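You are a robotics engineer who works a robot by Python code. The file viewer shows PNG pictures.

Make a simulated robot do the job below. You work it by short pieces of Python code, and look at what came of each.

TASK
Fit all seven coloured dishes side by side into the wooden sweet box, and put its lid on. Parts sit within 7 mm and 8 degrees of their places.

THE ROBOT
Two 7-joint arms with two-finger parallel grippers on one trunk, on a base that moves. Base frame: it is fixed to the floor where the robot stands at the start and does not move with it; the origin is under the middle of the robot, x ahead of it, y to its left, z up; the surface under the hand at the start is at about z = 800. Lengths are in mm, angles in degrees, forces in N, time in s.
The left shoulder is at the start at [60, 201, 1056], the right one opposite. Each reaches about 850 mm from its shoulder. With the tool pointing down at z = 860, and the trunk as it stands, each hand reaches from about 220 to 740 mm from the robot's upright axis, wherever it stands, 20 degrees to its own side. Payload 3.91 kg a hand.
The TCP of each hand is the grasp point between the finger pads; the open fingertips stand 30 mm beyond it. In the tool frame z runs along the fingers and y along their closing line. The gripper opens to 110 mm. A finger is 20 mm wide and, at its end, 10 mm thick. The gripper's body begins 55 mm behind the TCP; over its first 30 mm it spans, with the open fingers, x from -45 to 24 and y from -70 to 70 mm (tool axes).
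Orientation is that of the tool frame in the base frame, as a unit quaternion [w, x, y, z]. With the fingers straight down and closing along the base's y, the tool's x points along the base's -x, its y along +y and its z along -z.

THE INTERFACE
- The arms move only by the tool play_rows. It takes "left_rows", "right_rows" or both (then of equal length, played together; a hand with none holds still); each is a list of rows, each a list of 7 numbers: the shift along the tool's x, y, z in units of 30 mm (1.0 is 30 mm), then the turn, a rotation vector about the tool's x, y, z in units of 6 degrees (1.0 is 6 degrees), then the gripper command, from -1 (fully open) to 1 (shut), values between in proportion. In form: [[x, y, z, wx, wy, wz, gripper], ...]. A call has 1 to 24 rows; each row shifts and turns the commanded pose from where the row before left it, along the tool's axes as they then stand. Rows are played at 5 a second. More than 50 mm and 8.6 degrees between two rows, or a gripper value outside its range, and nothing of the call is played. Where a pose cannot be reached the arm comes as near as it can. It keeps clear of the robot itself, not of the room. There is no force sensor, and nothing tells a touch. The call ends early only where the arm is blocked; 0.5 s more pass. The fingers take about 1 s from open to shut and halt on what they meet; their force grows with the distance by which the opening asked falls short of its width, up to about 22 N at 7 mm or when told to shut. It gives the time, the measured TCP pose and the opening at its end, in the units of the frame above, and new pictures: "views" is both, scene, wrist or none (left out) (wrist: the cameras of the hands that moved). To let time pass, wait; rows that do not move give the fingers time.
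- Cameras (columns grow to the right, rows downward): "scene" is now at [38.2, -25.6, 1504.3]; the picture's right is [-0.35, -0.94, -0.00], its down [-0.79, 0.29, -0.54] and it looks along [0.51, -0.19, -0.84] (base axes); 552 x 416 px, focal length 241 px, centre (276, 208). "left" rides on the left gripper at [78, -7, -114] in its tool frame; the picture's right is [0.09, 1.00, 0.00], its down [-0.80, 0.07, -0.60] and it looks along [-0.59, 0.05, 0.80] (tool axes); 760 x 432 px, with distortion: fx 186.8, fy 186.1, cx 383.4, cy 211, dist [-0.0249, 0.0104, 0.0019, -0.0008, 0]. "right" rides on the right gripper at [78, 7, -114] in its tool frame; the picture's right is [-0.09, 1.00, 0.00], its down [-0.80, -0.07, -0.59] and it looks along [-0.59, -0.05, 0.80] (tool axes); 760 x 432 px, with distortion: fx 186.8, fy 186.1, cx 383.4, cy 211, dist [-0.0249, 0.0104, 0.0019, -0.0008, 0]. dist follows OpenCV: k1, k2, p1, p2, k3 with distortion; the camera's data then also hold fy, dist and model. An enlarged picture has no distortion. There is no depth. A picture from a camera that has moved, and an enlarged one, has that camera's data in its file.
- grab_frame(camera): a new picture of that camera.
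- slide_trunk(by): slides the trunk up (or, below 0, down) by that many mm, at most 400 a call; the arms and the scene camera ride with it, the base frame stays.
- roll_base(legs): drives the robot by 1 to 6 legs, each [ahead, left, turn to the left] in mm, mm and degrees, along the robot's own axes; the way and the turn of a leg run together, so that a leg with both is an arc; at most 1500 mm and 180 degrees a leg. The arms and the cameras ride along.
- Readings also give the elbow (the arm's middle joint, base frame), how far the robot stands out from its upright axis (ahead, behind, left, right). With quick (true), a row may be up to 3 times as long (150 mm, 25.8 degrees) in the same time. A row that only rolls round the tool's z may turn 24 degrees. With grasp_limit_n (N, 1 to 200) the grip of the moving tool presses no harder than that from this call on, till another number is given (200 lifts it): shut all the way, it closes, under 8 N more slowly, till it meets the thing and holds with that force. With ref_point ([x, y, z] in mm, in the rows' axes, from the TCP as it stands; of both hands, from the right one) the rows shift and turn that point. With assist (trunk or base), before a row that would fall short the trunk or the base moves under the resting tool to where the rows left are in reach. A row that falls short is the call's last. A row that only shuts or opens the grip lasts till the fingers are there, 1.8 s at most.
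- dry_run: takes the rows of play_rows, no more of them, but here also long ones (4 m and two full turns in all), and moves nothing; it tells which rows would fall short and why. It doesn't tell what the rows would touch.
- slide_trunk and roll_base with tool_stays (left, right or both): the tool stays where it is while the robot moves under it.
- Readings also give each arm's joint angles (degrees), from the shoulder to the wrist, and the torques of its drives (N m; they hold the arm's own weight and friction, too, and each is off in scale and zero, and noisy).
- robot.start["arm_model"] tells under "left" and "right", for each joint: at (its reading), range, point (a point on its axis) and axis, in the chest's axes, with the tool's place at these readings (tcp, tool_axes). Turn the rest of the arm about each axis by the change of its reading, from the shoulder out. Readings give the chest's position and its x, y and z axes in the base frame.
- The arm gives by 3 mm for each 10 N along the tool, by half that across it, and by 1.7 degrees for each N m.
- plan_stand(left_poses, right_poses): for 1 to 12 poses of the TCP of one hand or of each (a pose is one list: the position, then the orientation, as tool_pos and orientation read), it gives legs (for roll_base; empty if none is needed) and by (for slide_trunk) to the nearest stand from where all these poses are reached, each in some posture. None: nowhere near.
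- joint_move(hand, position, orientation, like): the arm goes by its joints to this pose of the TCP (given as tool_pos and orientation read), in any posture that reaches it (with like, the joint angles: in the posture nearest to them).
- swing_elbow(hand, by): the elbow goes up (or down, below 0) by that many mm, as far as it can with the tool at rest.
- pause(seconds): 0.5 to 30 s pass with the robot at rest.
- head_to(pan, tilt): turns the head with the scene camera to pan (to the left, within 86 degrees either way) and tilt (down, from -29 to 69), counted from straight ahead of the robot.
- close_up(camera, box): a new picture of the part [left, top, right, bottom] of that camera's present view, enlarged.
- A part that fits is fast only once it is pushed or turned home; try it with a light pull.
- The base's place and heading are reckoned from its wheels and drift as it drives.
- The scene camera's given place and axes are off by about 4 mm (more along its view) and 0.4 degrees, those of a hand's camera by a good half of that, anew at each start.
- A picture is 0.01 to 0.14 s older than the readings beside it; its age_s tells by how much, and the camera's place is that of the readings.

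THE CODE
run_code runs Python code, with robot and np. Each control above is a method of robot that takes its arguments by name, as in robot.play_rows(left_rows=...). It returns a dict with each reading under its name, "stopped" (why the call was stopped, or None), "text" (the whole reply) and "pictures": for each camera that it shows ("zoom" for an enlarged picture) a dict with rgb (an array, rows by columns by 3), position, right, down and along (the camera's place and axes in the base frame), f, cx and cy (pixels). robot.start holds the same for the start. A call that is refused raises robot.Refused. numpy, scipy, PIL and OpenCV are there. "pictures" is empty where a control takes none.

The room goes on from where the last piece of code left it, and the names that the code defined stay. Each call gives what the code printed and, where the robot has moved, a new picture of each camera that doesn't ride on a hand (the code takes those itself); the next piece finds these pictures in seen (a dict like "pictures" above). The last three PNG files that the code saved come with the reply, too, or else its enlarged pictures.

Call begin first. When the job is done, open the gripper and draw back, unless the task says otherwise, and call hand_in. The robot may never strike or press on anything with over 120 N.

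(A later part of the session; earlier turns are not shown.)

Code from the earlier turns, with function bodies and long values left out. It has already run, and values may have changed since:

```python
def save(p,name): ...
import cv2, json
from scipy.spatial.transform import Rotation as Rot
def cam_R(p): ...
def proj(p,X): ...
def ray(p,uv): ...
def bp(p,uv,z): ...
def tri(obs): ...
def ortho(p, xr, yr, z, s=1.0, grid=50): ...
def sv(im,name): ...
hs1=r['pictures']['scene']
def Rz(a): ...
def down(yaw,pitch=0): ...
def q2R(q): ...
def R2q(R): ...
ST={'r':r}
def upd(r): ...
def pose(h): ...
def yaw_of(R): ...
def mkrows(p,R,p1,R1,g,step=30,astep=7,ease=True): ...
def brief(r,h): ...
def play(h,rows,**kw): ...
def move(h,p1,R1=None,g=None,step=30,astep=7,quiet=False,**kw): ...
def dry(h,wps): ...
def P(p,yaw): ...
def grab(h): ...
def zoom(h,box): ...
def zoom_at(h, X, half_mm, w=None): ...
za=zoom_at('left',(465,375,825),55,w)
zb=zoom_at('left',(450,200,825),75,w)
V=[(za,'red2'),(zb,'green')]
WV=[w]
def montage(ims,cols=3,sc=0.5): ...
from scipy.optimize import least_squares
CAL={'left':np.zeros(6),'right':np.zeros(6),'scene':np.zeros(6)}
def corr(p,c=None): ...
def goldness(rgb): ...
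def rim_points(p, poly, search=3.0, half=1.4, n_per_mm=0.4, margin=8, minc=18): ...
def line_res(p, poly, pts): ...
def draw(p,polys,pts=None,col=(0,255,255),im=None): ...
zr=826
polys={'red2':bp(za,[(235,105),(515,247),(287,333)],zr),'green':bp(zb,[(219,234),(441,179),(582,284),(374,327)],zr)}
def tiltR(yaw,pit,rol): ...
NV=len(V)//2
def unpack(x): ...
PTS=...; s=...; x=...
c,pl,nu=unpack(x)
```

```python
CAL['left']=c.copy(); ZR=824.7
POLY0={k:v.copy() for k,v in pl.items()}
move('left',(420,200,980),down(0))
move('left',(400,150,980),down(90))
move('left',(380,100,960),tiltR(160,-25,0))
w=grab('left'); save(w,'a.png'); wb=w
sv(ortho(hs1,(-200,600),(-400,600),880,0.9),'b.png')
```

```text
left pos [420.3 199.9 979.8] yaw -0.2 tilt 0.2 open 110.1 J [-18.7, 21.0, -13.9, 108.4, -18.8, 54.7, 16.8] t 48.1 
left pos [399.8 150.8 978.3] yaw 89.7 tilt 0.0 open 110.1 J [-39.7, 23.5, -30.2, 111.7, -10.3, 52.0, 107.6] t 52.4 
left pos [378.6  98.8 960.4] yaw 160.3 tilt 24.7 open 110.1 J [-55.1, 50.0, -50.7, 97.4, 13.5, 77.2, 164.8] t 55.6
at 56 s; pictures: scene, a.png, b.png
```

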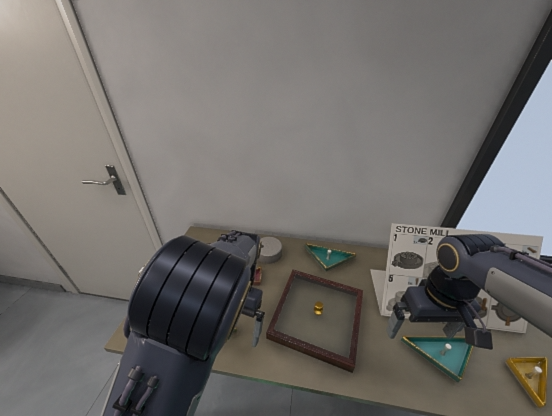

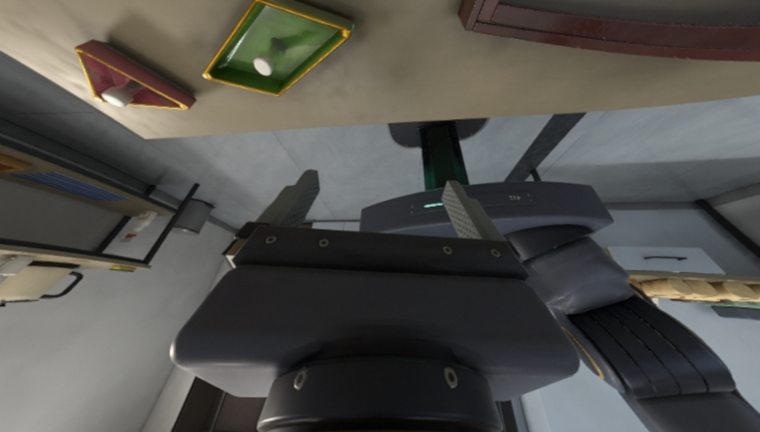

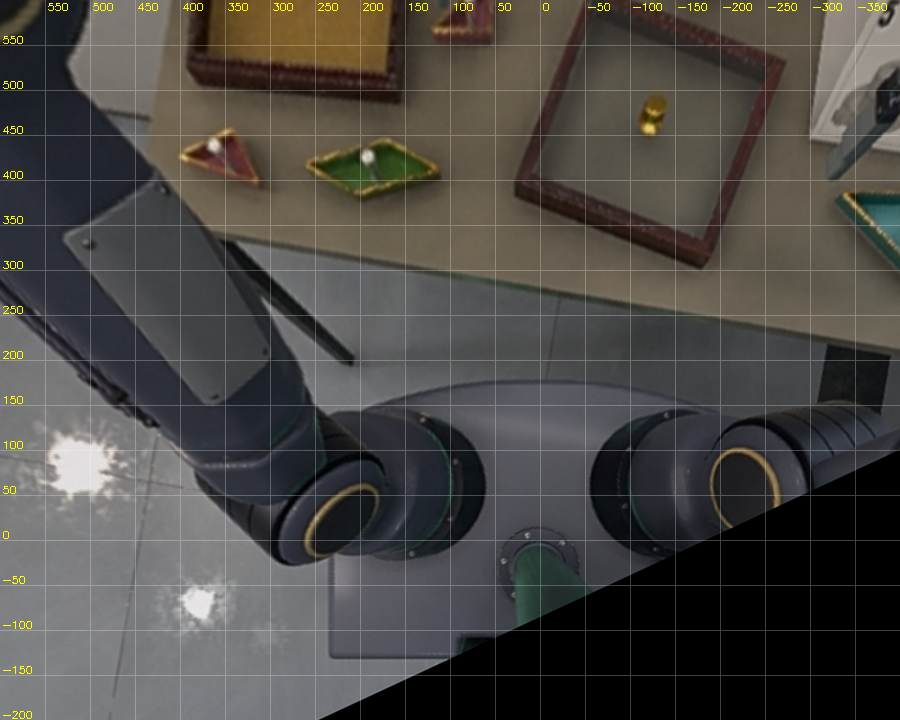

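```python
wc=corr(wb)
print(bp(wc,[(146,138),(300,129),(450,120),(600,112),(755,96)],800))
d=ray(wc,[(440,185),(440,215)]); 
for dd in d: print(wc['position']+dd*(185-wc['position'][0])/dd[0])
print(bp(corr(WV[0]),[(551,97),(290,1),(480,200)],800))
move('left',(400,150,980),down(90))
move('left',(440,230,1000),down(0))
print(dry('right',[((230,-330,1060),down(0))]))
print(dry('right',[((180,-380,1060),down(0))]))
```

```text
[[ 400.79  487.44  800.  ]
 [ 355.63  236.02  800.  ]
 [ 319.64   28.11  800.  ]
 [ 288.43 -151.38  800.  ]
 [ 266.59 -284.72  800.  ]]
[185.    43.1  807.93]
[185.    50.04 872.95]
[[401.62 494.98 800.  ]
 [346.41 184.79 800.  ]
 [560.9  465.82 800.  ]]
left pos [400.5 150.7 979.5] yaw 90.0 tilt 0.2 open 110.1 J [-49.3, 26.7, -43.1, 111.4, -2.3, 51.6, 100.5] t 58.8 
left pos [ 441.1  229.4 1001. ] yaw 0.1 tilt 0.3 open 110.1 J [-22.9, 21.8, -24.1, 101.7, -13.3, 59.3, 7.5] t 63.0 
every row is in reach
every row is in reach
at 63 s; pictures: scene
```

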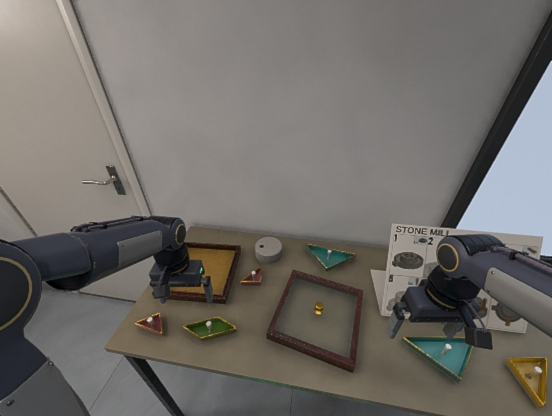

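```python
move('right',(230,-340,1070),down(0))
r=upd(robot.roll_base(legs=[[0,0,-9.8],[72,122,0]])); print(r['text'])
r=upd(robot.head_to(pan=5,tilt=55)); hs3=r['pictures']['scene']
```

```text
right pos [ 228.7 -340.  1069.2] yaw 0.0 tilt 0.2 open 110.0 J [-8.5, -24.2, -17.5, 123.4, -27.5, 78.4, -2.4] t 65.4 
time: 67.8
left_tool_pos: [565.5, 261.9, 1001.2]
left_orientation: [-0.002, 0.083, 0.997, 0.002]
left_opening: 110.1
left_joint angles: [-22.8, 21.9, -24.1, 101.6, -13.3, 59.3, 7.4]
left_joint torques: [-4.99, -10.12, -0.08, -3.42, -0.11, -0.06, -0.06]
left_elbow: [309.4, 337.8, 1367.6]
right_tool_pos: [259.1, -263.5, 1070.6]
right_orientation: [-0.001, 0.086, 0.996, -0.002]
right_opening: 110.0
right_joint angles: [-8.5, -24.4, -17.2, 123.6, -27.7, 78.4, -2.1]
right_joint torques: [0.09, 1.13, 2.31, -5.33, 0.01, 0.05, 0.06]
right_elbow: [-42.1, -198.9, 1338.6]
trunk travel left (down, up): [-500.0, 90.0]
robot x, y, heading: [89.4, 109.6, -9.5]
stands out: [488.0, 287.0, 320.0, 408.0]
chest position: [92.6, 108.3, 1054.5]
chest axes: [[0.9856, -0.169, -0.0011], [0.169, 0.9856, 0.0], [0.0011, -0.0002, 1.0]]
head pan, tilt: [-0.1, 35.1]
at 69 s; pictures: scene
```

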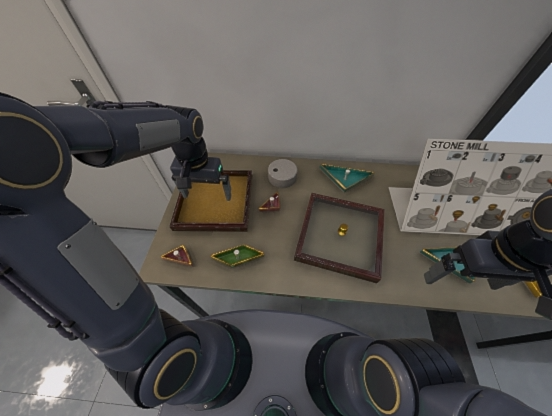

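```python
print(dry('left',[((690,290,980),tiltR(-7,20,0))]))
move('left',(690,290,980),tiltR(-7,20,0)); upd(robot.pause(seconds=0.5))
w=grab('left'); bw1=w; save(w,'a.png')
zz=zoom_at('left',(680,290,830),135,w); save(zz,'b.png'); bz1=zz
sv(ortho(corr(zz),(520,840),(130,450),835,3,grid=20),'c.png')
```

```text
every row is in reach
left pos [690.6 289.2 979.4] yaw -7.1 tilt 20.1 open 110.1 J [-5.2, 53.2, -21.5, 51.1, -4.1, 94.9, -4.3] t 71.1
at 72 s; pictures: scene, a.png, b.png, c.png
```

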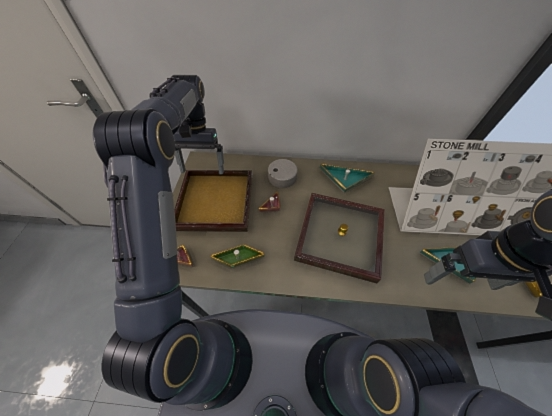

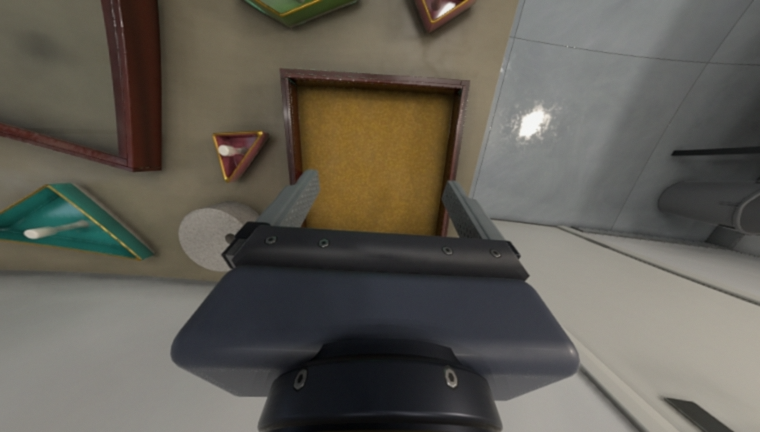

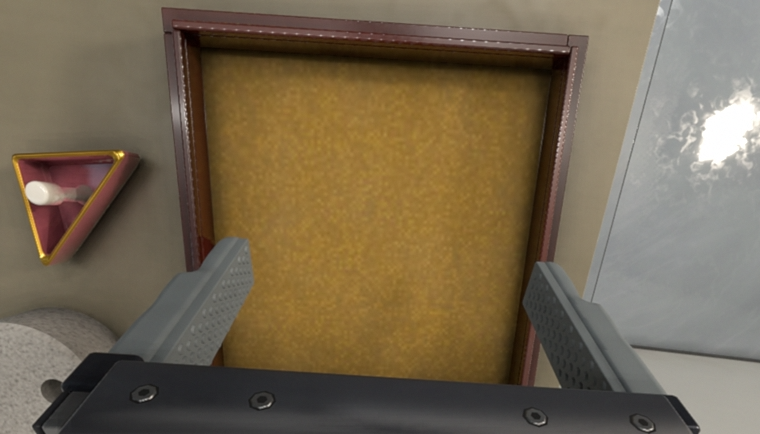

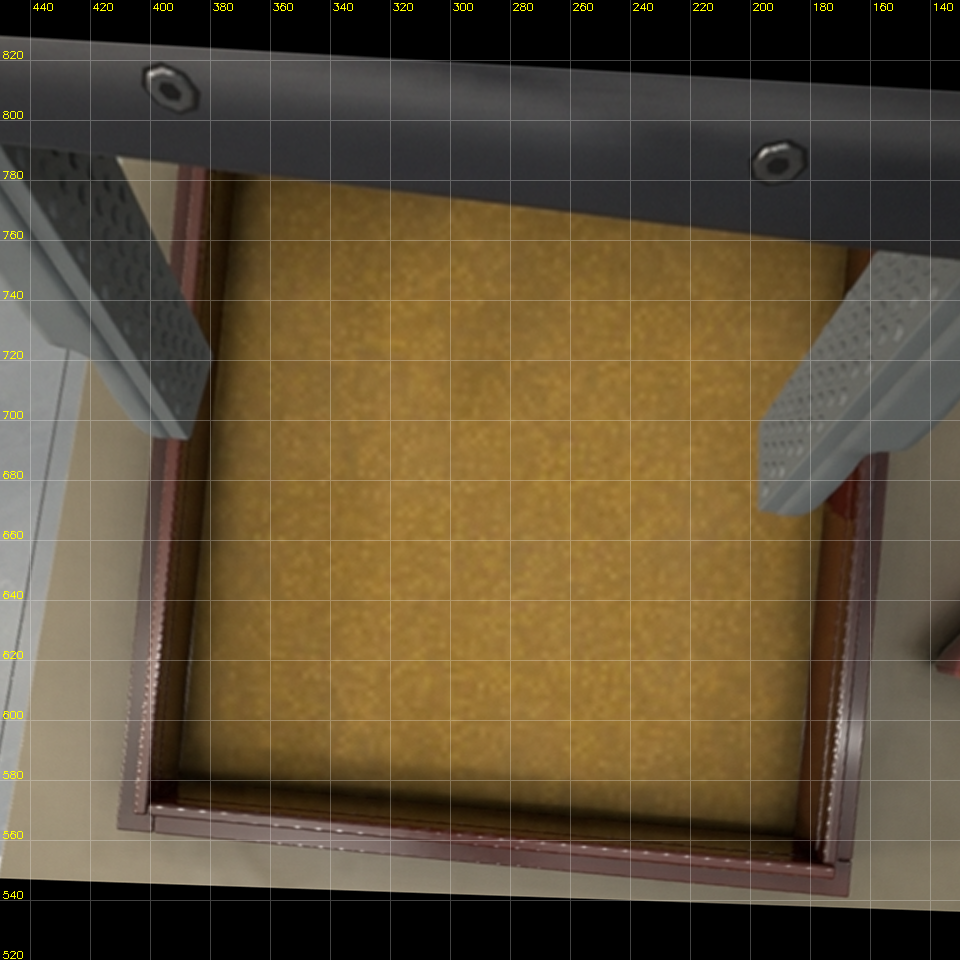

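```python
corn=[(566,405,835),(546,172,835),(780,152,835),(800,385,835)]
BV=[]
def corner_views(idx,half=25):
    w=grab('left'); out=[]
    for i in idx:
        p=zoom_at('left',corn[i],half,w); p['corner']=i; out.append(p)
    return w,out
w,o=corner_views([0,1]); BV+=o; BW=[w]
move('left',(640,290,930),tiltR(-5,0,0)); upd(robot.pause(seconds=0.5))
w,o=corner_views([0,1]); BV+=o; BW.append(w)
sv(montage([p['rgb'] for p in BV],2,1),'a.png'); save(w,'b.png')
```

```text
left pos [640.8 289.  931.8] yaw -5.0 tilt 0.3 open 110.1 J [-11.6, 37.0, -23.8, 89.5, -7.6, 53.5, 1.5] t 73.2
at 74 s; pictures: scene, a.png, b.png
```

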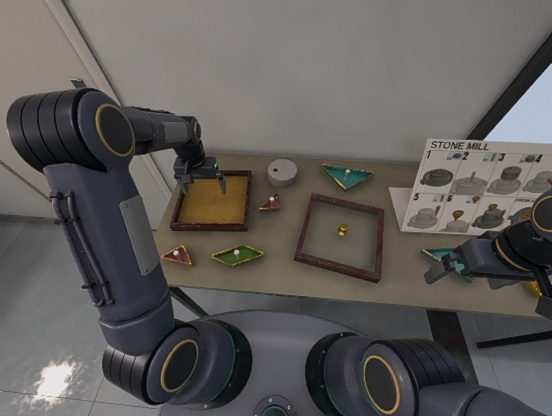

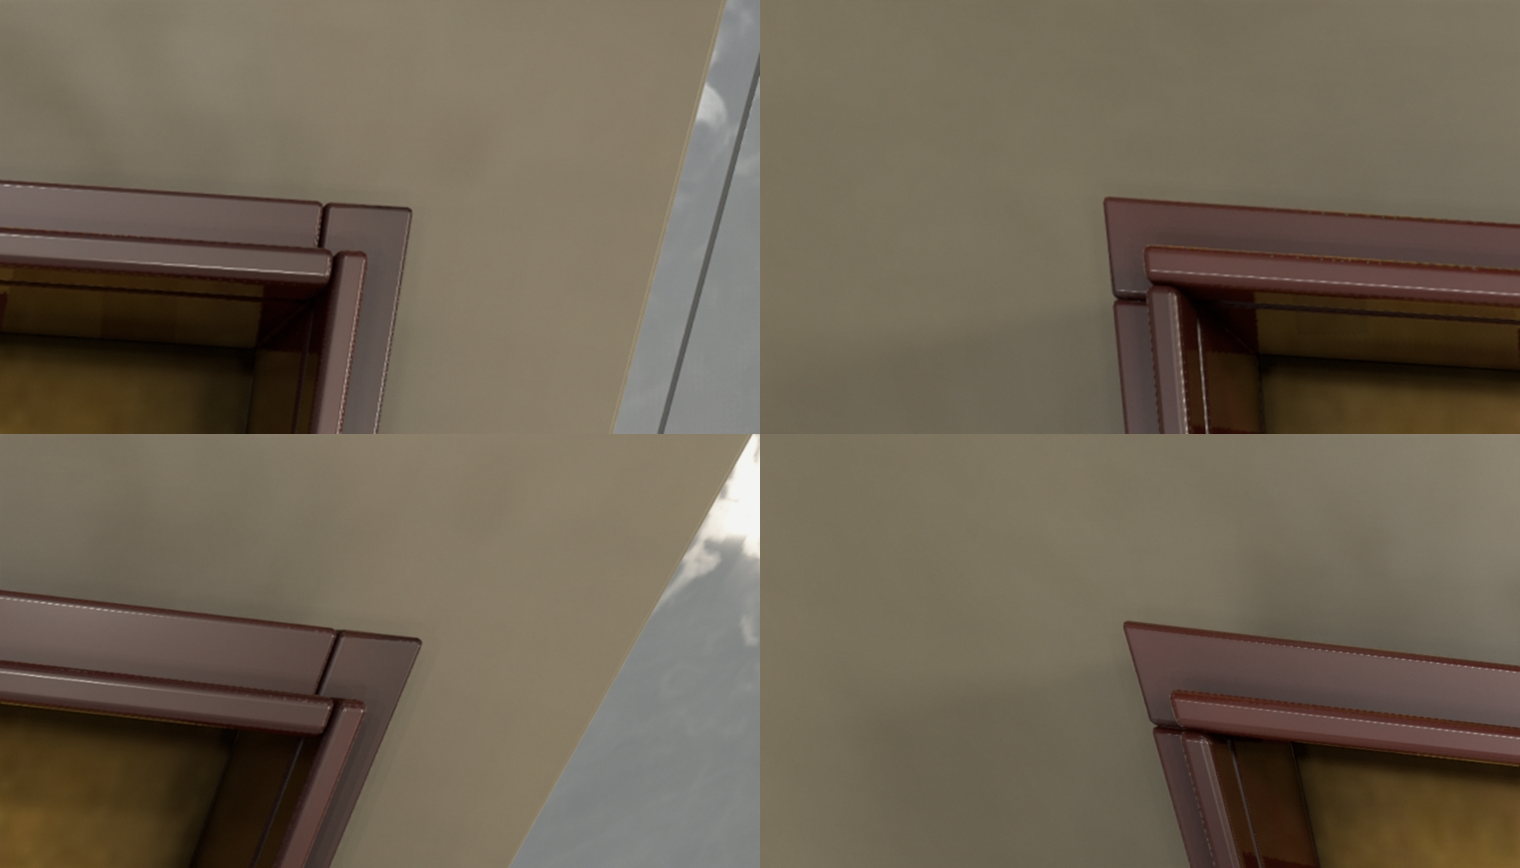

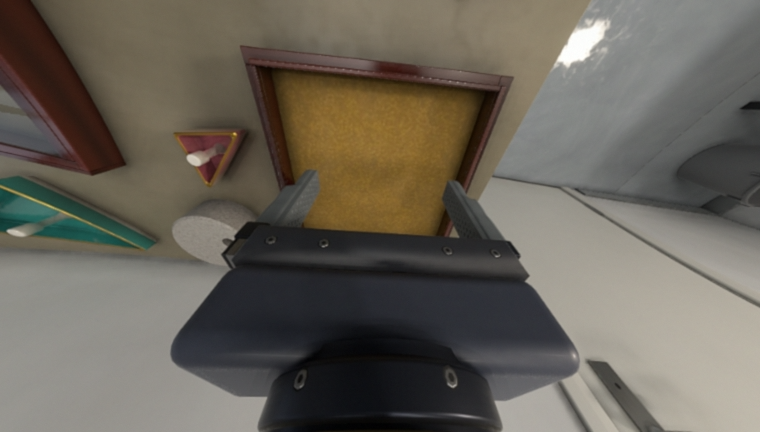

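```python
for pos,Rr,idx in [((680,330,940),tiltR(85,0,0),[0,3,1,2]),((680,240,940),tiltR(-95,0,0),[1,2,0,3]),((560,290,950),tiltR(-5,0,0),[0,1])]:
    if pos[1]==240: move('left',(660,290,960),down(-5),quiet=True)
    t=dry('left',[(pos,Rr)])
    if 'every row' not in t: print(pos,t); continue
    move('left',pos,Rr); upd(robot.pause(seconds=0.5))
    w,o=corner_views(idx); BV+=o; BW.append(w)
sv(montage([p['rgb'] for p in BV[4:8]],2,1),'a.png');sv(montage([p['rgb'] for p in BV[8:12]],2,1),'b.png');sv(montage([p['rgb'] for p in BV[12:]],2,1),'c.png')
```

```text
left pos [679.5 330.2 939.2] yaw 85.2 tilt 0.2 open 110.1 J [-16.3, 45.0, -43.6, 78.9, 11.8, 59.6, 73.3] t 77.1 
Traceback (most recent call last):
  File "code19", line 7, in <module>
    w,o=corner_views(idx); BV+=o; BW.append(w)
        ~~~~~~~~~~~~^^^^^
  File "code18", line 7, in corner_views
    p=zoom_at('left',corn[i],half,w); p['corner']=i; out.append(p)
  File "code8", line 12, in zoom_at
    return zoom(h,[l,t,r_,b])
  File "code7", line 6, in zoom
    r=robot.close_up(camera=h,box=[int(round(b)) for b in box]); p=r['pictures']['zoom']; p['tool']=pose(h) if h!='scene' else None; p['hand']=h; return p
Refused: -11 is not a number from 0 to 432
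at 78 s; pictures: scene, 123_zoom.png, 124_zoom.png
```

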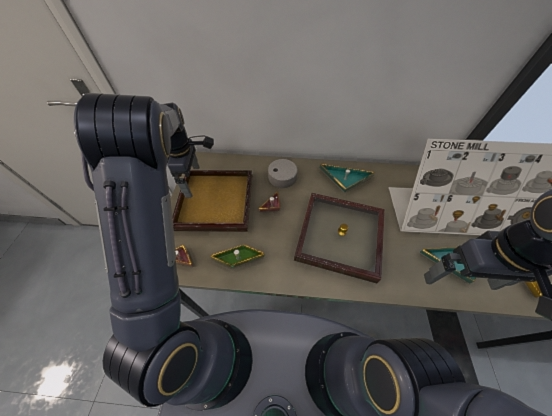

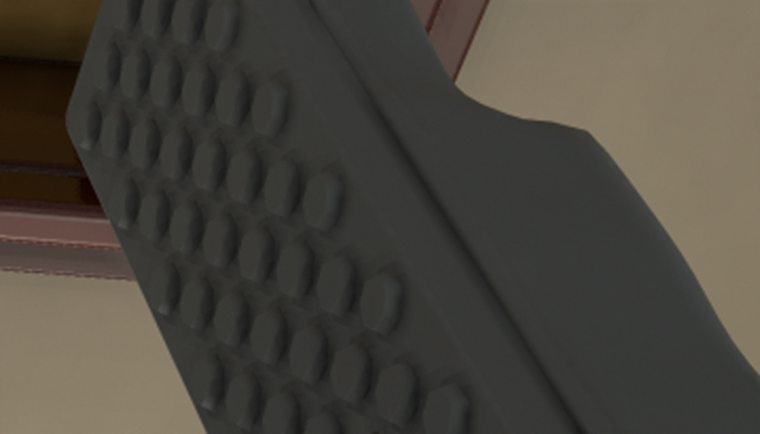

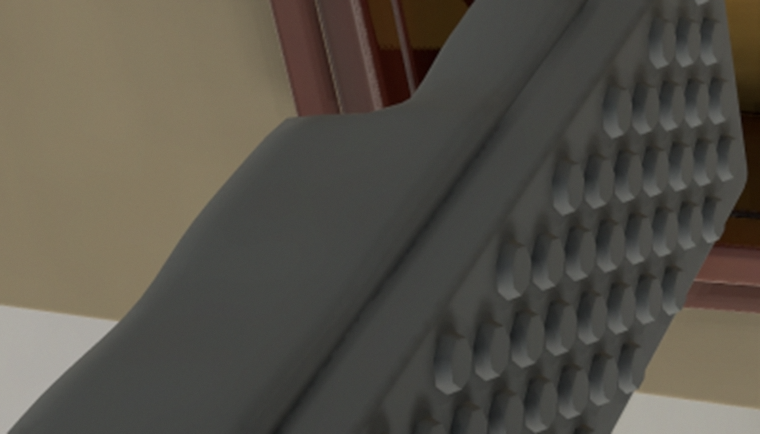

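```python
for pos,Rr,idx in [((680,385,945),tiltR(85,0,0),[0,3]),((670,180,945),tiltR(-95,0,0),[1,2]),((545,290,950),tiltR(-5,0,0),[0,1])]:
    if pos[1]==180: move('left',(660,290,960),down(-5),quiet=True)
    t=dry('left',[(pos,Rr)])
    if 'every row' not in t: print(pos,t); continue
    move('left',pos,Rr); upd(robot.pause(seconds=0.5))
    w,o=corner_views(idx); BV+=o; BW.append(w)
sv(montage([p['rgb'] for p in BV[4:8]],2,1),'a.png');sv(montage([p['rgb'] for p in BV[8:12]],2,1),'b.png')
```

```text
left pos [679.2 386.1 945.1] yaw 85.2 tilt 0.2 open 110.1 J [-10.8, 43.8, -45.1, 76.6, 12.8, 61.3, 66.5] t 79.0 
left pos [670.7 179.4 944.9] yaw -94.9 tilt 0.3 open 110.1 J [-8.2, 44.5, -1.4, 77.1, -21.5, 63.0, -67.5] t 86.5 
left pos [544.1 289.3 949.9] yaw -5.3 tilt 0.1 open 110.1 J [-19.5, 22.6, -27.4, 110.2, -13.0, 48.0, 7.2] t 90.6
at 91 s; pictures: scene, a.png, b.png
```

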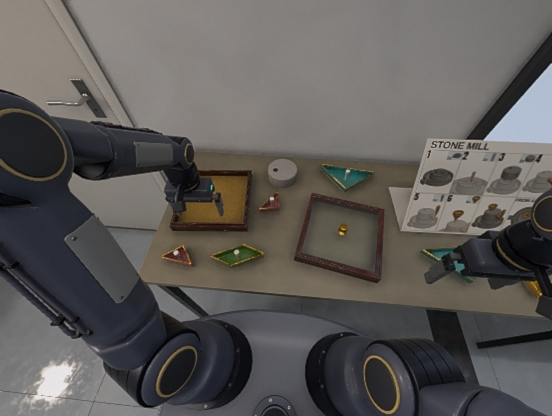

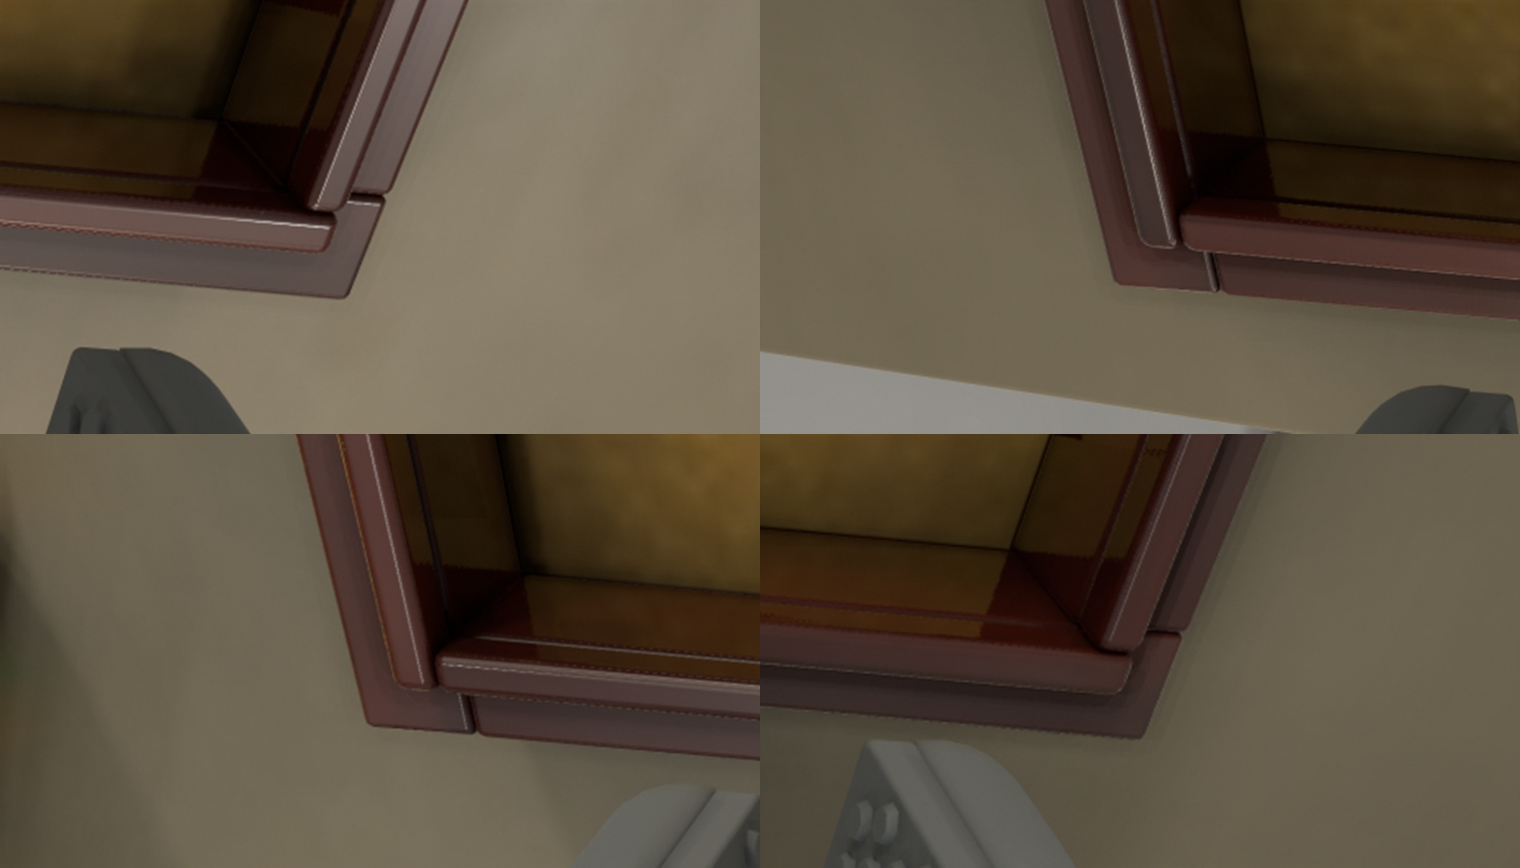

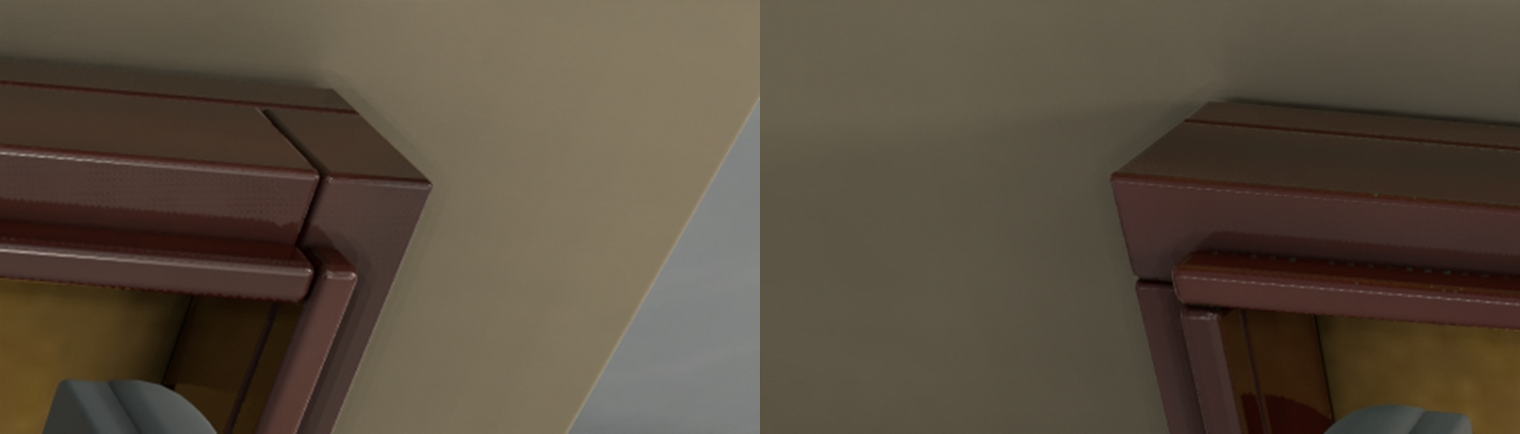

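```python
SG=[(-1,1),(-1,-1),(1,-1),(1,1)]
obs={'sh':{0:(413,208),1:(343,197),2:(424,204),3:(362,187),4:(348,299),5:(355,284),6:(367,291),7:(383,305),8:(433,184),9:(351,176)},
'fl':{0:(254,349),1:(498,354),4:(223,120),5:(506,138),6:(524,140),7:(251,115)},
'li':{0:(331,280),1:(420,285),2:(327,299),3:(448,298),4:(310,210),5:(420,215),6:(437,223),7:(343,217),8:(308,298),9:(457,308)},
'lo':{0:(368,251),1:(383,245),2:(366,268),3:(408,261),4:(328,252),5:(380,247),6:(396,254),7:(366,260),8:(359,275),9:(412,266)},
'bt':{8:(332,90),9:(450,101)}}
def sq(b,h,z): return np.array([np.r_[np.array(b[:2])+Rz(b[2])[:2,:2]@(np.array(s_)*h),z] for s_ in SG])
def res(x):
    b=x[:3]; ho,hi,hl,zs,zf,zl,zt=x[3:10]; nu=x[10:].reshape(5,6)
    M={'sh':sq(b,ho,zs),'fl':sq(b,hi,zf),'li':sq(b,hi,zl),'lo':sq(b,hl,zl),'bt':sq(b,ho,zt)}
    e=[]
    for k in obs:
        for i,uv in obs[k].items():
            e+=list((proj(corr(BV[i],CAL['left']+nu[i//2]),M[k][BV[i]['corner']])[0]-uv)/2.0)
    return np.r_[e,(nu[:,:3]/0.4).ravel(),(nu[:,3:]/0.1).ravel()]
s=least_squares(res,np.r_[672,278,-5,122,112,116,830,808,836,800,np.zeros(30)])
print(s.x[:10]); print(np.sqrt(np.diag(np.linalg.inv(s.jac.T@s.jac)))[:10]); print(s.fun[:76]*2); print(s.x[10:].reshape(5,6))
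```

```text
[674.25 279.02  -5.28 124.49 112.22 116.55 831.08 810.13 837.62 801.43]
[0.36 0.28 0.05 0.38 0.34 0.35 0.76 0.83 0.72 0.93]
[-0.78 -1.48  0.59  0.28 -1.42 -0.21  1.09  3.16  2.99 -0.8   0.54  1.3   3.07  1.36  2.92 -0.6   0.45  0.57 -0.7  -0.35  1.26 -1.39  0.96  1.04
 -0.08 -1.8   0.23  1.16  1.31  0.17  2.01  0.19  1.53  3.99 -2.82 -2.01 -2.63  0.68 -1.01 -0.65 -3.53  2.78 -6.5  -1.91 -6.14 -2.76 -4.74  0.62
 -0.94  5.82 -0.03 -1.47  0.36 -0.77  0.13  0.52  1.46 -1.24  1.11 -2.18  2.45  0.81  3.73 -0.62  3.92  0.03 -2.48 -1.18  0.41 -4.2  -0.34  1.81
  1.21 -1.78 -0.35  0.21]
[[ 0.3   0.07 -0.41 -0.06 -0.09 -0.07]
 [-0.4  -0.13  0.69  0.08  0.06  0.09]
 [-0.12  0.35 -0.62  0.05  0.01 -0.02]
 [-0.33 -0.82  0.63 -0.17  0.04 -0.01]
 [-0.1   0.26 -0.44  0.01  0.01  0.01]]
at 91 s; pictures: none, as the robot has not moved
```

```python
BOX=s.x[:3].copy(); HO,HI,HL,ZS,ZF,ZL,ZT=s.x[3:10]
move('left',(560,270,920),tiltR(-70,0,0)); upd(robot.pause(seconds=0.5))
w=grab('left'); save(w,'a.png')
move('left',(570,230,910),tiltR(-75,-25,0)); upd(robot.pause(seconds=0.5))
w=grab('left'); save(w,'a.png')
ps=[zoom_at('left',(640,78,830),30,w),zoom_at('left',(510,-135,845),40,w),zoom_at('left',(448,197,830),30,w),zoom_at('left',(440,20,820),30,w)]
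sv(montage([p['rgb'] for p in ps],2,1),'b.png')
```

```text
left pos [560.4 270.8 919.1] yaw -70.0 tilt 0.2 open 110.1 J [-7.1, 27.7, -11.3, 107.9, -20.8, 45.8, -48.4] t 94.0 
left pos [571.1 231.4 910.7] yaw -74.9 tilt 25.0 open 110.1 J [15.6, 27.1, 7.5, 111.8, 2.0, 31.6, -77.8] t 96.4
at 97 s; pictures: scene, a.png, b.png
```

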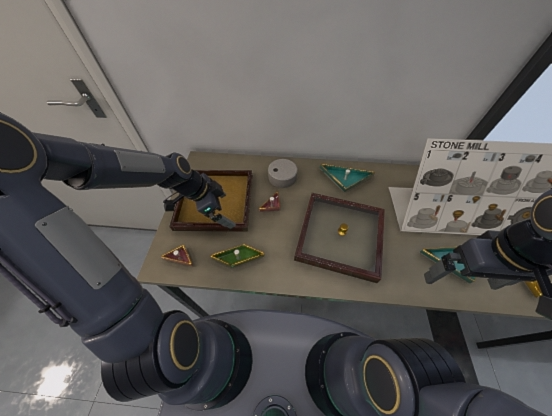

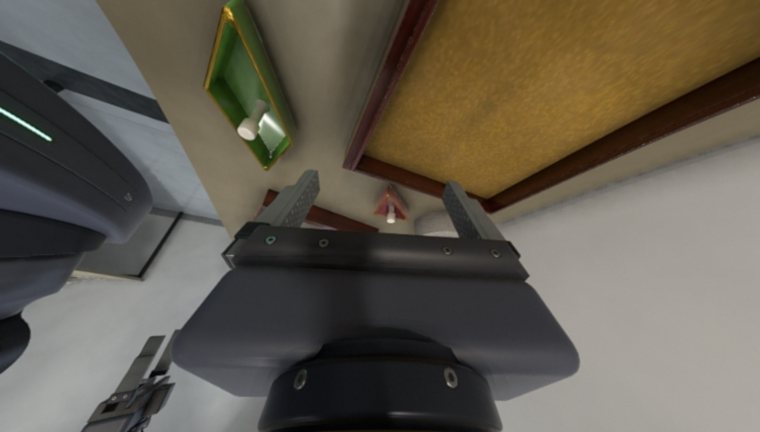

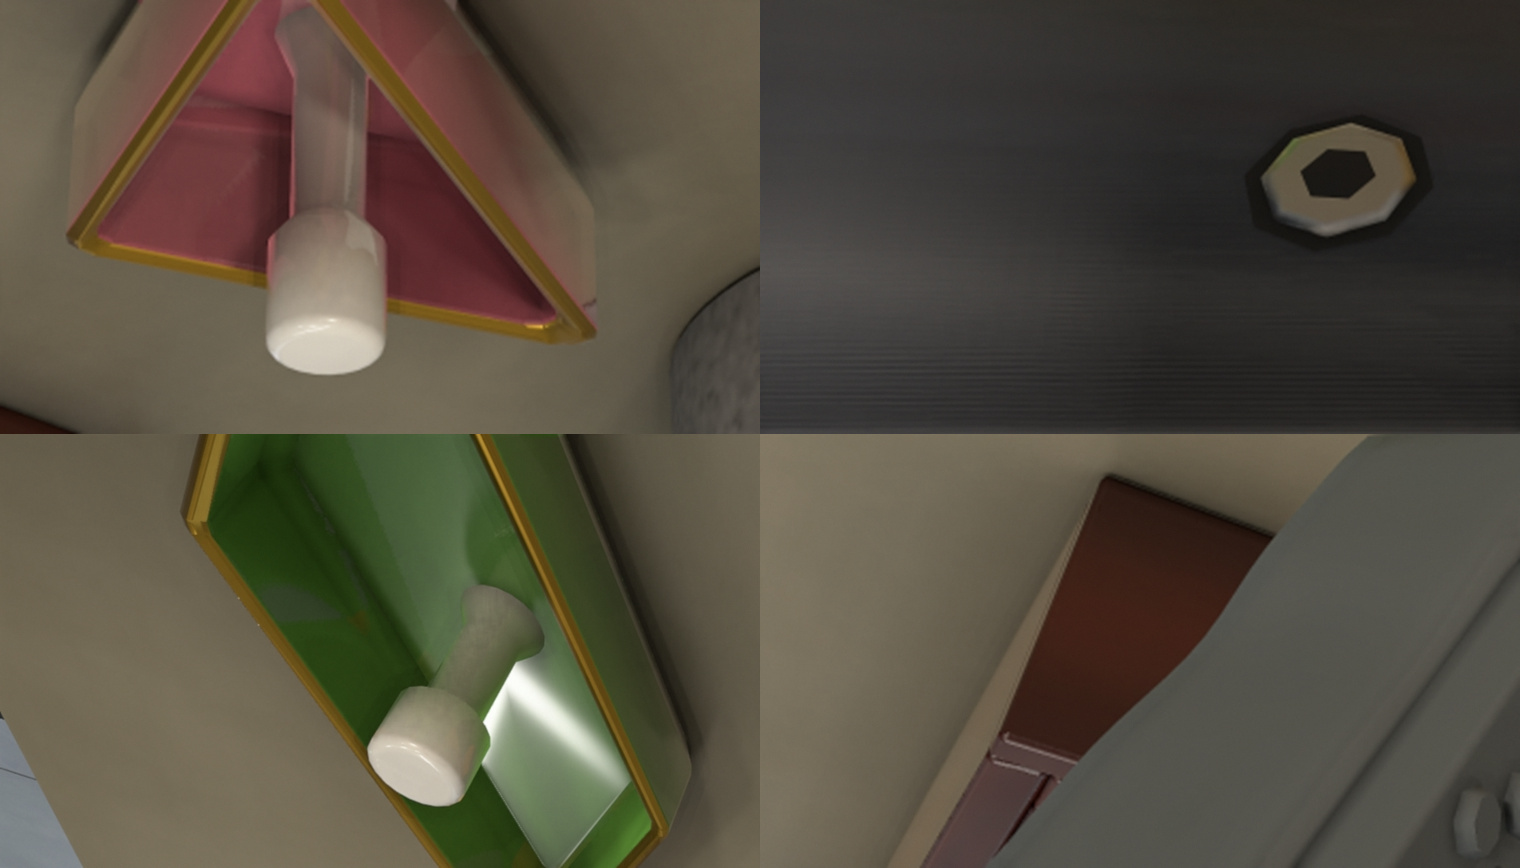

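```python
LT=222.4; U=LT/4
TILE={'bigA':[(0,0),(4,0),(2,2)],'bigB':[(0,0),(2,2),(0,4)],'med':[(4,4),(2,4),(4,2)],'sq':[(2,2),(3,1),(4,2),(3,3)],
      's1':[(4,0),(4,2),(3,1)],'s2':[(2,2),(3,3),(1,3)],'par':[(0,4),(1,3),(3,3),(2,4)]}
def inset(P_,d):
    P_=np.array(P_,float); n=len(P_); out=[]
    for i in range(n):
        a,b,c_=P_[i-1],P_[i],P_[(i+1)%n]
        t1=(b-a)/np.linalg.norm(b-a); t2=(c_-b)/np.linalg.norm(c_-b)
        n1=np.array([-t1[1],t1[0]]); n2=np.array([-t2[1],t2[0]])
        out.append(b+np.linalg.solve(np.array([n1,n2]),[d,d]))
    return np.array(out)
CEN={k:(np.mean(v,0)-2)*U for k,v in TILE.items()}
SHAPE={k:(np.array(v,float)-np.mean(v,0))*U for k,v in TILE.items()}
def dpoly(name,x,d=2.5,dz=0):
    # x: cx,cy,yaw,z,(tiltx,tilty),(extra inset)
    x=np.r_[x,np.zeros(7-len(x))]
    Q=np.c_[inset(SHAPE[name],d+x[6]),np.full(len(SHAPE[name]),dz)]
    Rr=Rot.from_rotvec(np.radians([x[4],x[5],0])).as_matrix()@Rz(x[2])
    return Q@Rr.T+[x[0],x[1],x[3]]
def coarse(name,p,g,z,rad=15,yaws=None):
    s_=1.5; ext=np.abs(SHAPE[name]).max()*1.25+rad+5
    im=ortho(p,(g[0]-ext,g[0]+ext),(g[1]-ext,g[1]+ext),z,s_,grid=0)
    G=goldness(im).astype(np.float32); G=np.maximum(G,-10)
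    T=cv2.morphologyEx(G,cv2.MORPH_TOPHAT,cv2.getStructuringElement(cv2.MORPH_ELLIPSE,(9,9))); T=np.minimum(T,50); T=cv2.GaussianBlur(T,(0,0),1.5)
    N=im.shape[0]; k=int(rad*s_); best=(-1,)
    for yw in (np.arange(-180,180,1.5) if yaws is None else yaws):
        Q=dpoly(name,[0,0,yw,0]); n=N-2*k
        tm=np.zeros((n,im.shape[1]-2*k),np.uint8)
        px=np.c_[(ext-Q[:,1])*s_-.5-k,(ext-Q[:,0])*s_-.5-k]
        cv2.polylines(tm,[np.round(px*16).astype(np.int32)],True,255,1,cv2.LINE_AA,4)
        tm=tm.astype(np.float32); S=cv2.matchTemplate(T,tm/tm.sum(),cv2.TM_CCORR)
        i,j=np.unravel_index(S.argmax(),S.shape)
        if S[i,j]>best[0]: best=(S[i,j],g[0]-(i-k)/s_,g[1]-(j-k)/s_,yw)
    return np.array([best[1],best[2],best[3],z]),best[0]
def fit_dish(name,views,x0,free=(0,1,2),searches=(2.5,1.5,1.0),minc=18,verbose=True):
    x=np.r_[x0,np.zeros(7-len(x0))].astype(float); free=list(free); views=[v if v.get('corrected') else corr(v) for v in views]
    for srch in searches:
        PT=[rim_points(p,dpoly(name,x),search=srch,minc=minc) for p in views]
        def res(y):
            xx=x.copy(); xx[free]=y; Q=dpoly(name,xx)
            return np.concatenate([line_res(p,Q,pts) for p,pts in zip(views,PT)])
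        s=least_squares(res,x[free],loss='cauchy',f_scale=0.25); x[free]=s.x
    if verbose: print(name,'fit',np.round(x,2),'med res %.2f'%np.median(abs(s.fun)),'n/side',[np.bincount([q[0] for q in pts],minlength=len(SHAPE[name])).tolist() for pts in PT])
    return x,[draw(p,[dpoly(name,x)],pts) for p,pts in zip(views,PT)]
x,sc=coarse('s1',corr(V[0][0]),(460,372),ZR); print(x,sc)
xr2,_=fit_dish('s1',[v[0] for v in V[0::2]],x,free=(0,1,2,3,6))
x,sc=coarse('par',corr(V[1][0]),(447,196),ZR); print(x,sc)
xg,_=fit_dish('par',[v[0] for v in V[1::2]],x,free=(0,1,2,3,6))
# knob height: draw circles on the post axis in the side views
def circ(c_,r_,z): 
    a=np.linspace(0,2*np.pi,24,endpoint=False); return np.c_[c_[0]+r_*np.cos(a),c_[1]+r_*np.sin(a),np.full(24,z)]
x,sc=coarse('s1',corr(bw1),(625,80),ZR,rad=20); print(x,sc)
xr1,ims=fit_dish('s1',[ps[0],bz1,BW[1]],x,free=(0,1,2))
p=corr(ps[0])
im=draw(p,[circ(xr1,7,z) for z in (848,834)]+[dpoly('s1',xr1),dpoly('s1',xr1,d=1,dz=-24)])
p=corr(V[14][0])
im2=draw(p,[circ(xr2,7,z) for z in (848,834)]+[dpoly('s1',xr2),dpoly('s1',xr2,d=1,dz=-24)])
p=corr(V[4][0])
im3=draw(p,[circ(xr2,7,z) for z in (848,834)]+[dpoly('s1',xr2),dpoly('s1',xr2,d=1,dz=-24)])
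p=corr(V[15][0])
im4=draw(p,[circ(xg,7,z) for z in (848,834)]+[dpoly('par',xg),dpoly('par',xg,d=1,dz=-24)])
sv(montage([im,im2,im3,im4],2,1),'a.png')
```

```text
[459.33 373.33 162.   824.7 ] 39.490944
s1 fit [459.41 373.47 161.62 825.1    0.     0.    -0.08] med res 0.46 n/side [[33, 21, 21], [32, 21, 21], [32, 21, 7], [33, 21, 21], [33, 21, 21], [32, 21, 20], [33, 21, 10], [33, 21, 21], [33, 21, 21], [32, 21, 21], [33, 21, 21]]
[446.33 196.67 -73.5  824.7 ] 36.816578
par fit [446.82 195.92 -74.38 824.74   0.     0.    -0.07] med res 0.50 n/side [[22, 34, 22, 35], [22, 23, 13, 35], [22, 31, 10, 35], [22, 35, 22, 34], [22, 34, 22, 35], [22, 35, 22, 35], [22, 35, 22, 27], [22, 34, 22, 35], [22, 34, 22, 35], [22, 34, 22, 34], [22, 35, 22, 34]]
[636.33  77.33  45.   824.7 ] 22.728277
s1 fit [636.28  77.82  44.76 824.7    0.     0.     0.  ] med res 0.21 n/side [[30, 19, 15], [33, 21, 21], [31, 21, 15]]
at 97 s; pictures: a.png
```

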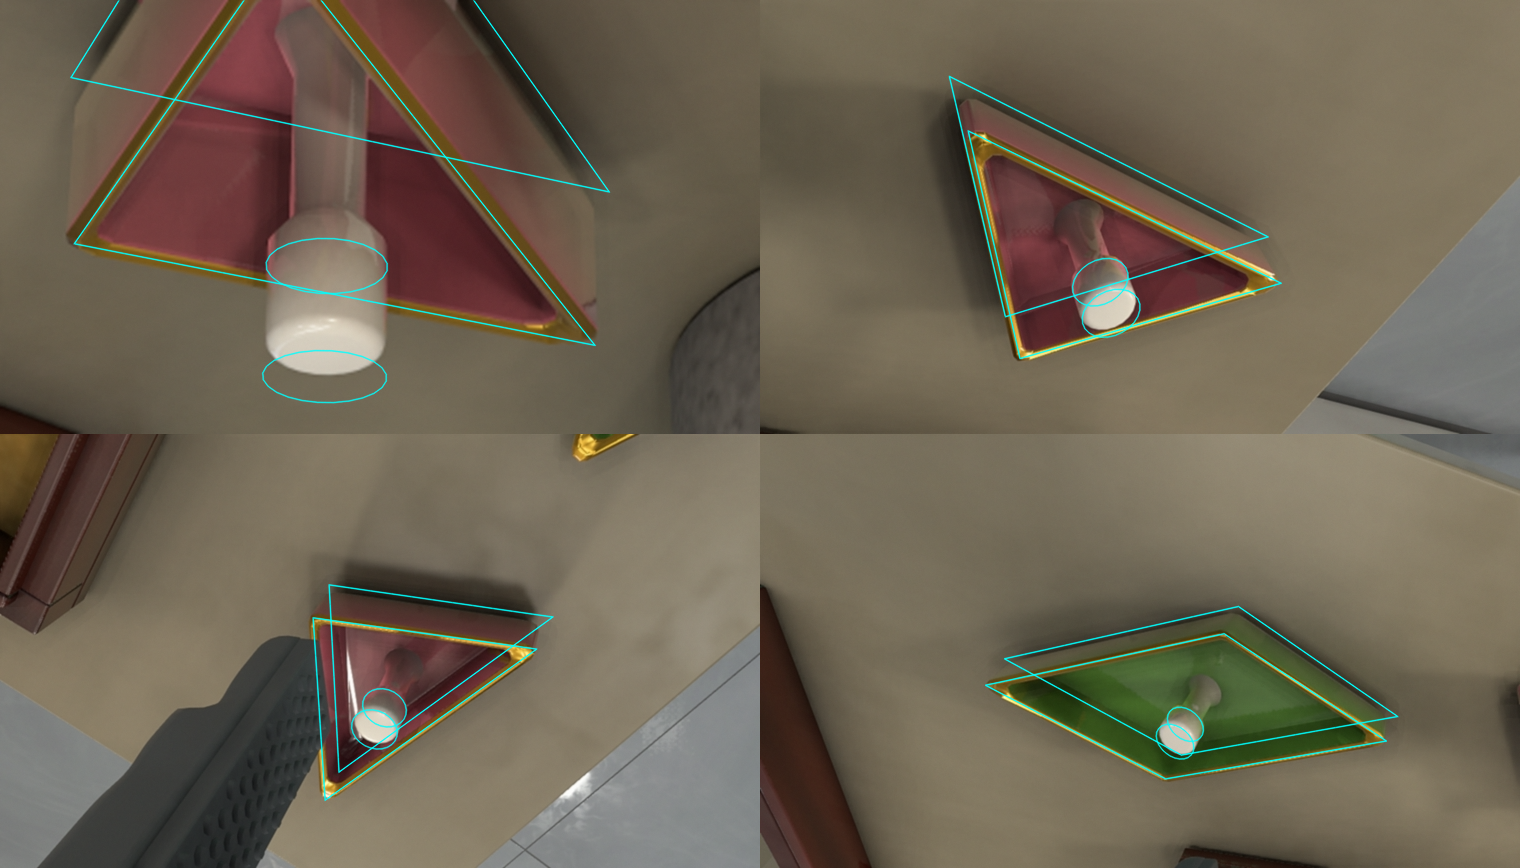

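```python
move('left',(540,270,960),tiltR(-60,0,0))
move('left',(500,200,1000),down(-10))
w=grab('left')
zf1=zoom('left',[285,150,345,230]); zf2=zoom('left',[420,160,480,240])
sv(montage([zf1['rgb'],zf2['rgb']],2,1),'a.png')
r=upd(robot.head_to(pan=-86,tilt=40)); hs4=r['pictures']['scene']
```

```text
left pos [539.3 269.3 960.7] yaw -60.0 tilt 0.3 open 110.1 J [-10.1, 20.3, -10.9, 110.4, -21.1, 51.3, -36.9] t 98.8 
left pos [498.7 201.1 999.8] yaw -9.8 tilt 0.2 open 110.1 J [-30.1, 17.4, -17.3, 112.9, -17.3, 56.3, 23.6] t 101.6
at 104 s; pictures: scene, a.png
```

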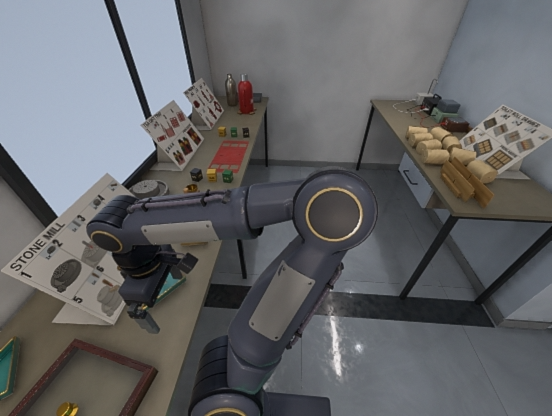

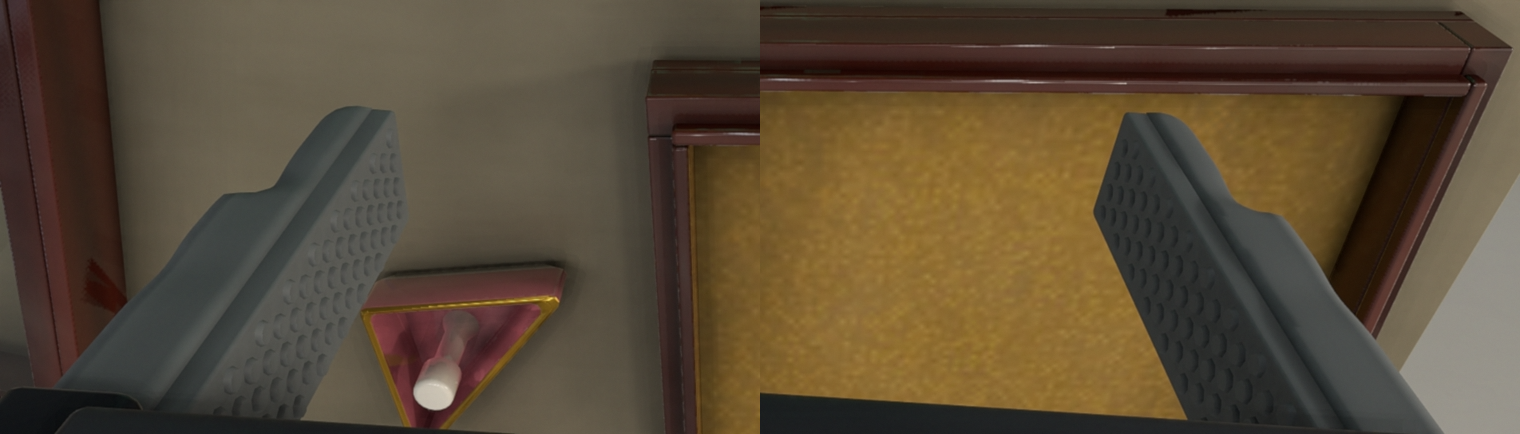

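```python
def toolpt(p,uv,y):
    p=corr(p); tp,tR=p['tool']; o=tR.T@(p['position']-tp); d=ray(p,uv)@tR
    return o+d*((y-o[1])/d[:,1])[:,None]
print(toolpt(zf1,[(391,110),(408,212)],-55)); print(toolpt(zf2,[(1125-760,113),(1093-760,211)],55))
O=np.array([401,490.]); nT=np.array([.985,-.174]); tT=np.array([.174,.985])
def uv_(X): X=np.atleast_2d(X); return np.c_[(X[:,:2]-O)@nT,(X[:,:2]-O)@tT]
print('legs',uv_(bp(hs4,[(244,277),(403,297),(478,303),(358,168)],0)))
print('table2',uv_(bp(hs4,[(453,215),(371,100)],800)))
print('edge',uv_(bp(hs4,[(205,305),(268,97)],800)))
print('robot',uv_(np.array([89.4,109.6])))
```

```text
[[ 14.95 -55.    23.01]
 [ -2.76 -55.    24.32]]
[[  7.81  55.    36.6 ]
 [-11.69  55.    36.87]]
legs [[   52.37 -1527.96]
 [-1062.53 -1455.14]
 [-1550.87 -1449.42]
 [-1068.71 -3177.12]]
table2 [[-1000.99 -1395.63]
 [-1020.95 -3151.88]]
edge [[   -6.55  -886.42]
 [   27.76 -3173.12]]
robot [[-240.74 -428.91]]
at 104 s; pictures: none, as the robot has not moved
```

```python
allv=WV[1:]+BW
os_=np.array([p['tool'][1].T@(p['position']-p['tool'][0]) for p in allv]); print(os_.mean(0),os_.std(0))
Rm=Rot.from_matrix([p['tool'][1].T@cam_R(p).T for p in allv]); RM=Rm.mean().as_matrix(); print(RM.T, np.degrees((Rm*Rm.mean().inv()).magnitude()))
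OM=os_.mean(0)
def tool_of(p):
    p=p['raw'] if p.get('corrected') else p
    tR=cam_R(p).T@RM.T; return p['position']-tR@OM,tR
print(tool_of(zf1)[0],zf1['tool'][0],tool_of(zf2)[0],pose('left')[0])
def toolpt(p,uv,y):
    tp,tR=tool_of(p); p=corr(p); o=tR.T@(p['position']-tp); d=ray(p,uv)@tR
    return o+d*((y-o[1])/d[:,1])[:,None]
print(toolpt(zf1,[(391,110),(408,212)],-55)); print(toolpt(zf2,[(1125-760,113),(1093-760,211)],55))
```

```text
[  77.7    -7.34 -113.07] [0.83 0.83 0.98]
[[ 0.09  1.    0.  ]
 [-0.8   0.07 -0.59]
 [-0.59  0.05  0.8 ]] [0.17 0.15 0.22 0.11 0.21 0.29 0.17 0.15 0.06 0.04 0.06 0.2  0.18 0.06 0.15]
[498.29 199.11 999.48] [498.7 201.1 999.8] [498.29 199.11 999.48] [498.7 201.1 999.8]
[[ 12.08 -55.    28.33]
 [ -6.39 -55.    29.7 ]]
[[ 9.94 55.   31.76]
 [-8.94 55.   31.97]]
at 104 s; pictures: none, as the robot has not moved
```

```python
OM=np.array([77.8,-7.1,-113.5])
def base(): return np.array(ST['r']['robot x, y, heading'],float)
def leg_to(u,v,hd=-10.0):
    b=base(); tgt=O+u*nT+v*tT; d=Rz(b[2])[:2,:2].T@(tgt-b[:2]); legs=[[float(d[0]),float(d[1]),0.0]]
    if abs(hd-b[2])>0.7: legs.append([0,0,float(hd-b[2])])
    return legs
def edge_check():
    r=upd(robot.head_to(pan=0,tilt=58)); p=r['pictures']['scene']; p['hand']='scene'
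    b=base(); im=ortho(p,(b[0],b[0]+800),(b[1]-600,b[1]+500),801,0.9)
    for u in (0,):
        A=O+u*nT+300*tT; B=O+u*nT-2000*tT
        f=lambda X:(int((b[1]+500-X[1])*.9),int((b[0]+800-X[0])*.9))
        cv2.line(im,f(A),f(B),(255,0,0),1)
    return p,im
r=upd(robot.slide_trunk(by=55)); print(r['chest position'])
r=upd(robot.roll_base(legs=leg_to(-240,-830))); print(r['stopped'],base(),uv_(base()))
p,im=edge_check(); sv(im,'a.png'); brief(ST['r'],'left')
```

```text
[93.9, 108.6, 1110.2]
None [  15.9 -285.7   -9.8] [[-244.35 -831.07]]
left pos [ 426.1 -198.3 1054.7] yaw -10.0 tilt 0.1 open 110.1 J [-30.5, 17.3, -17.7, 112.8, -17.1, 56.5, 23.4] t 109.8
at 110 s; pictures: scene, a.png
```

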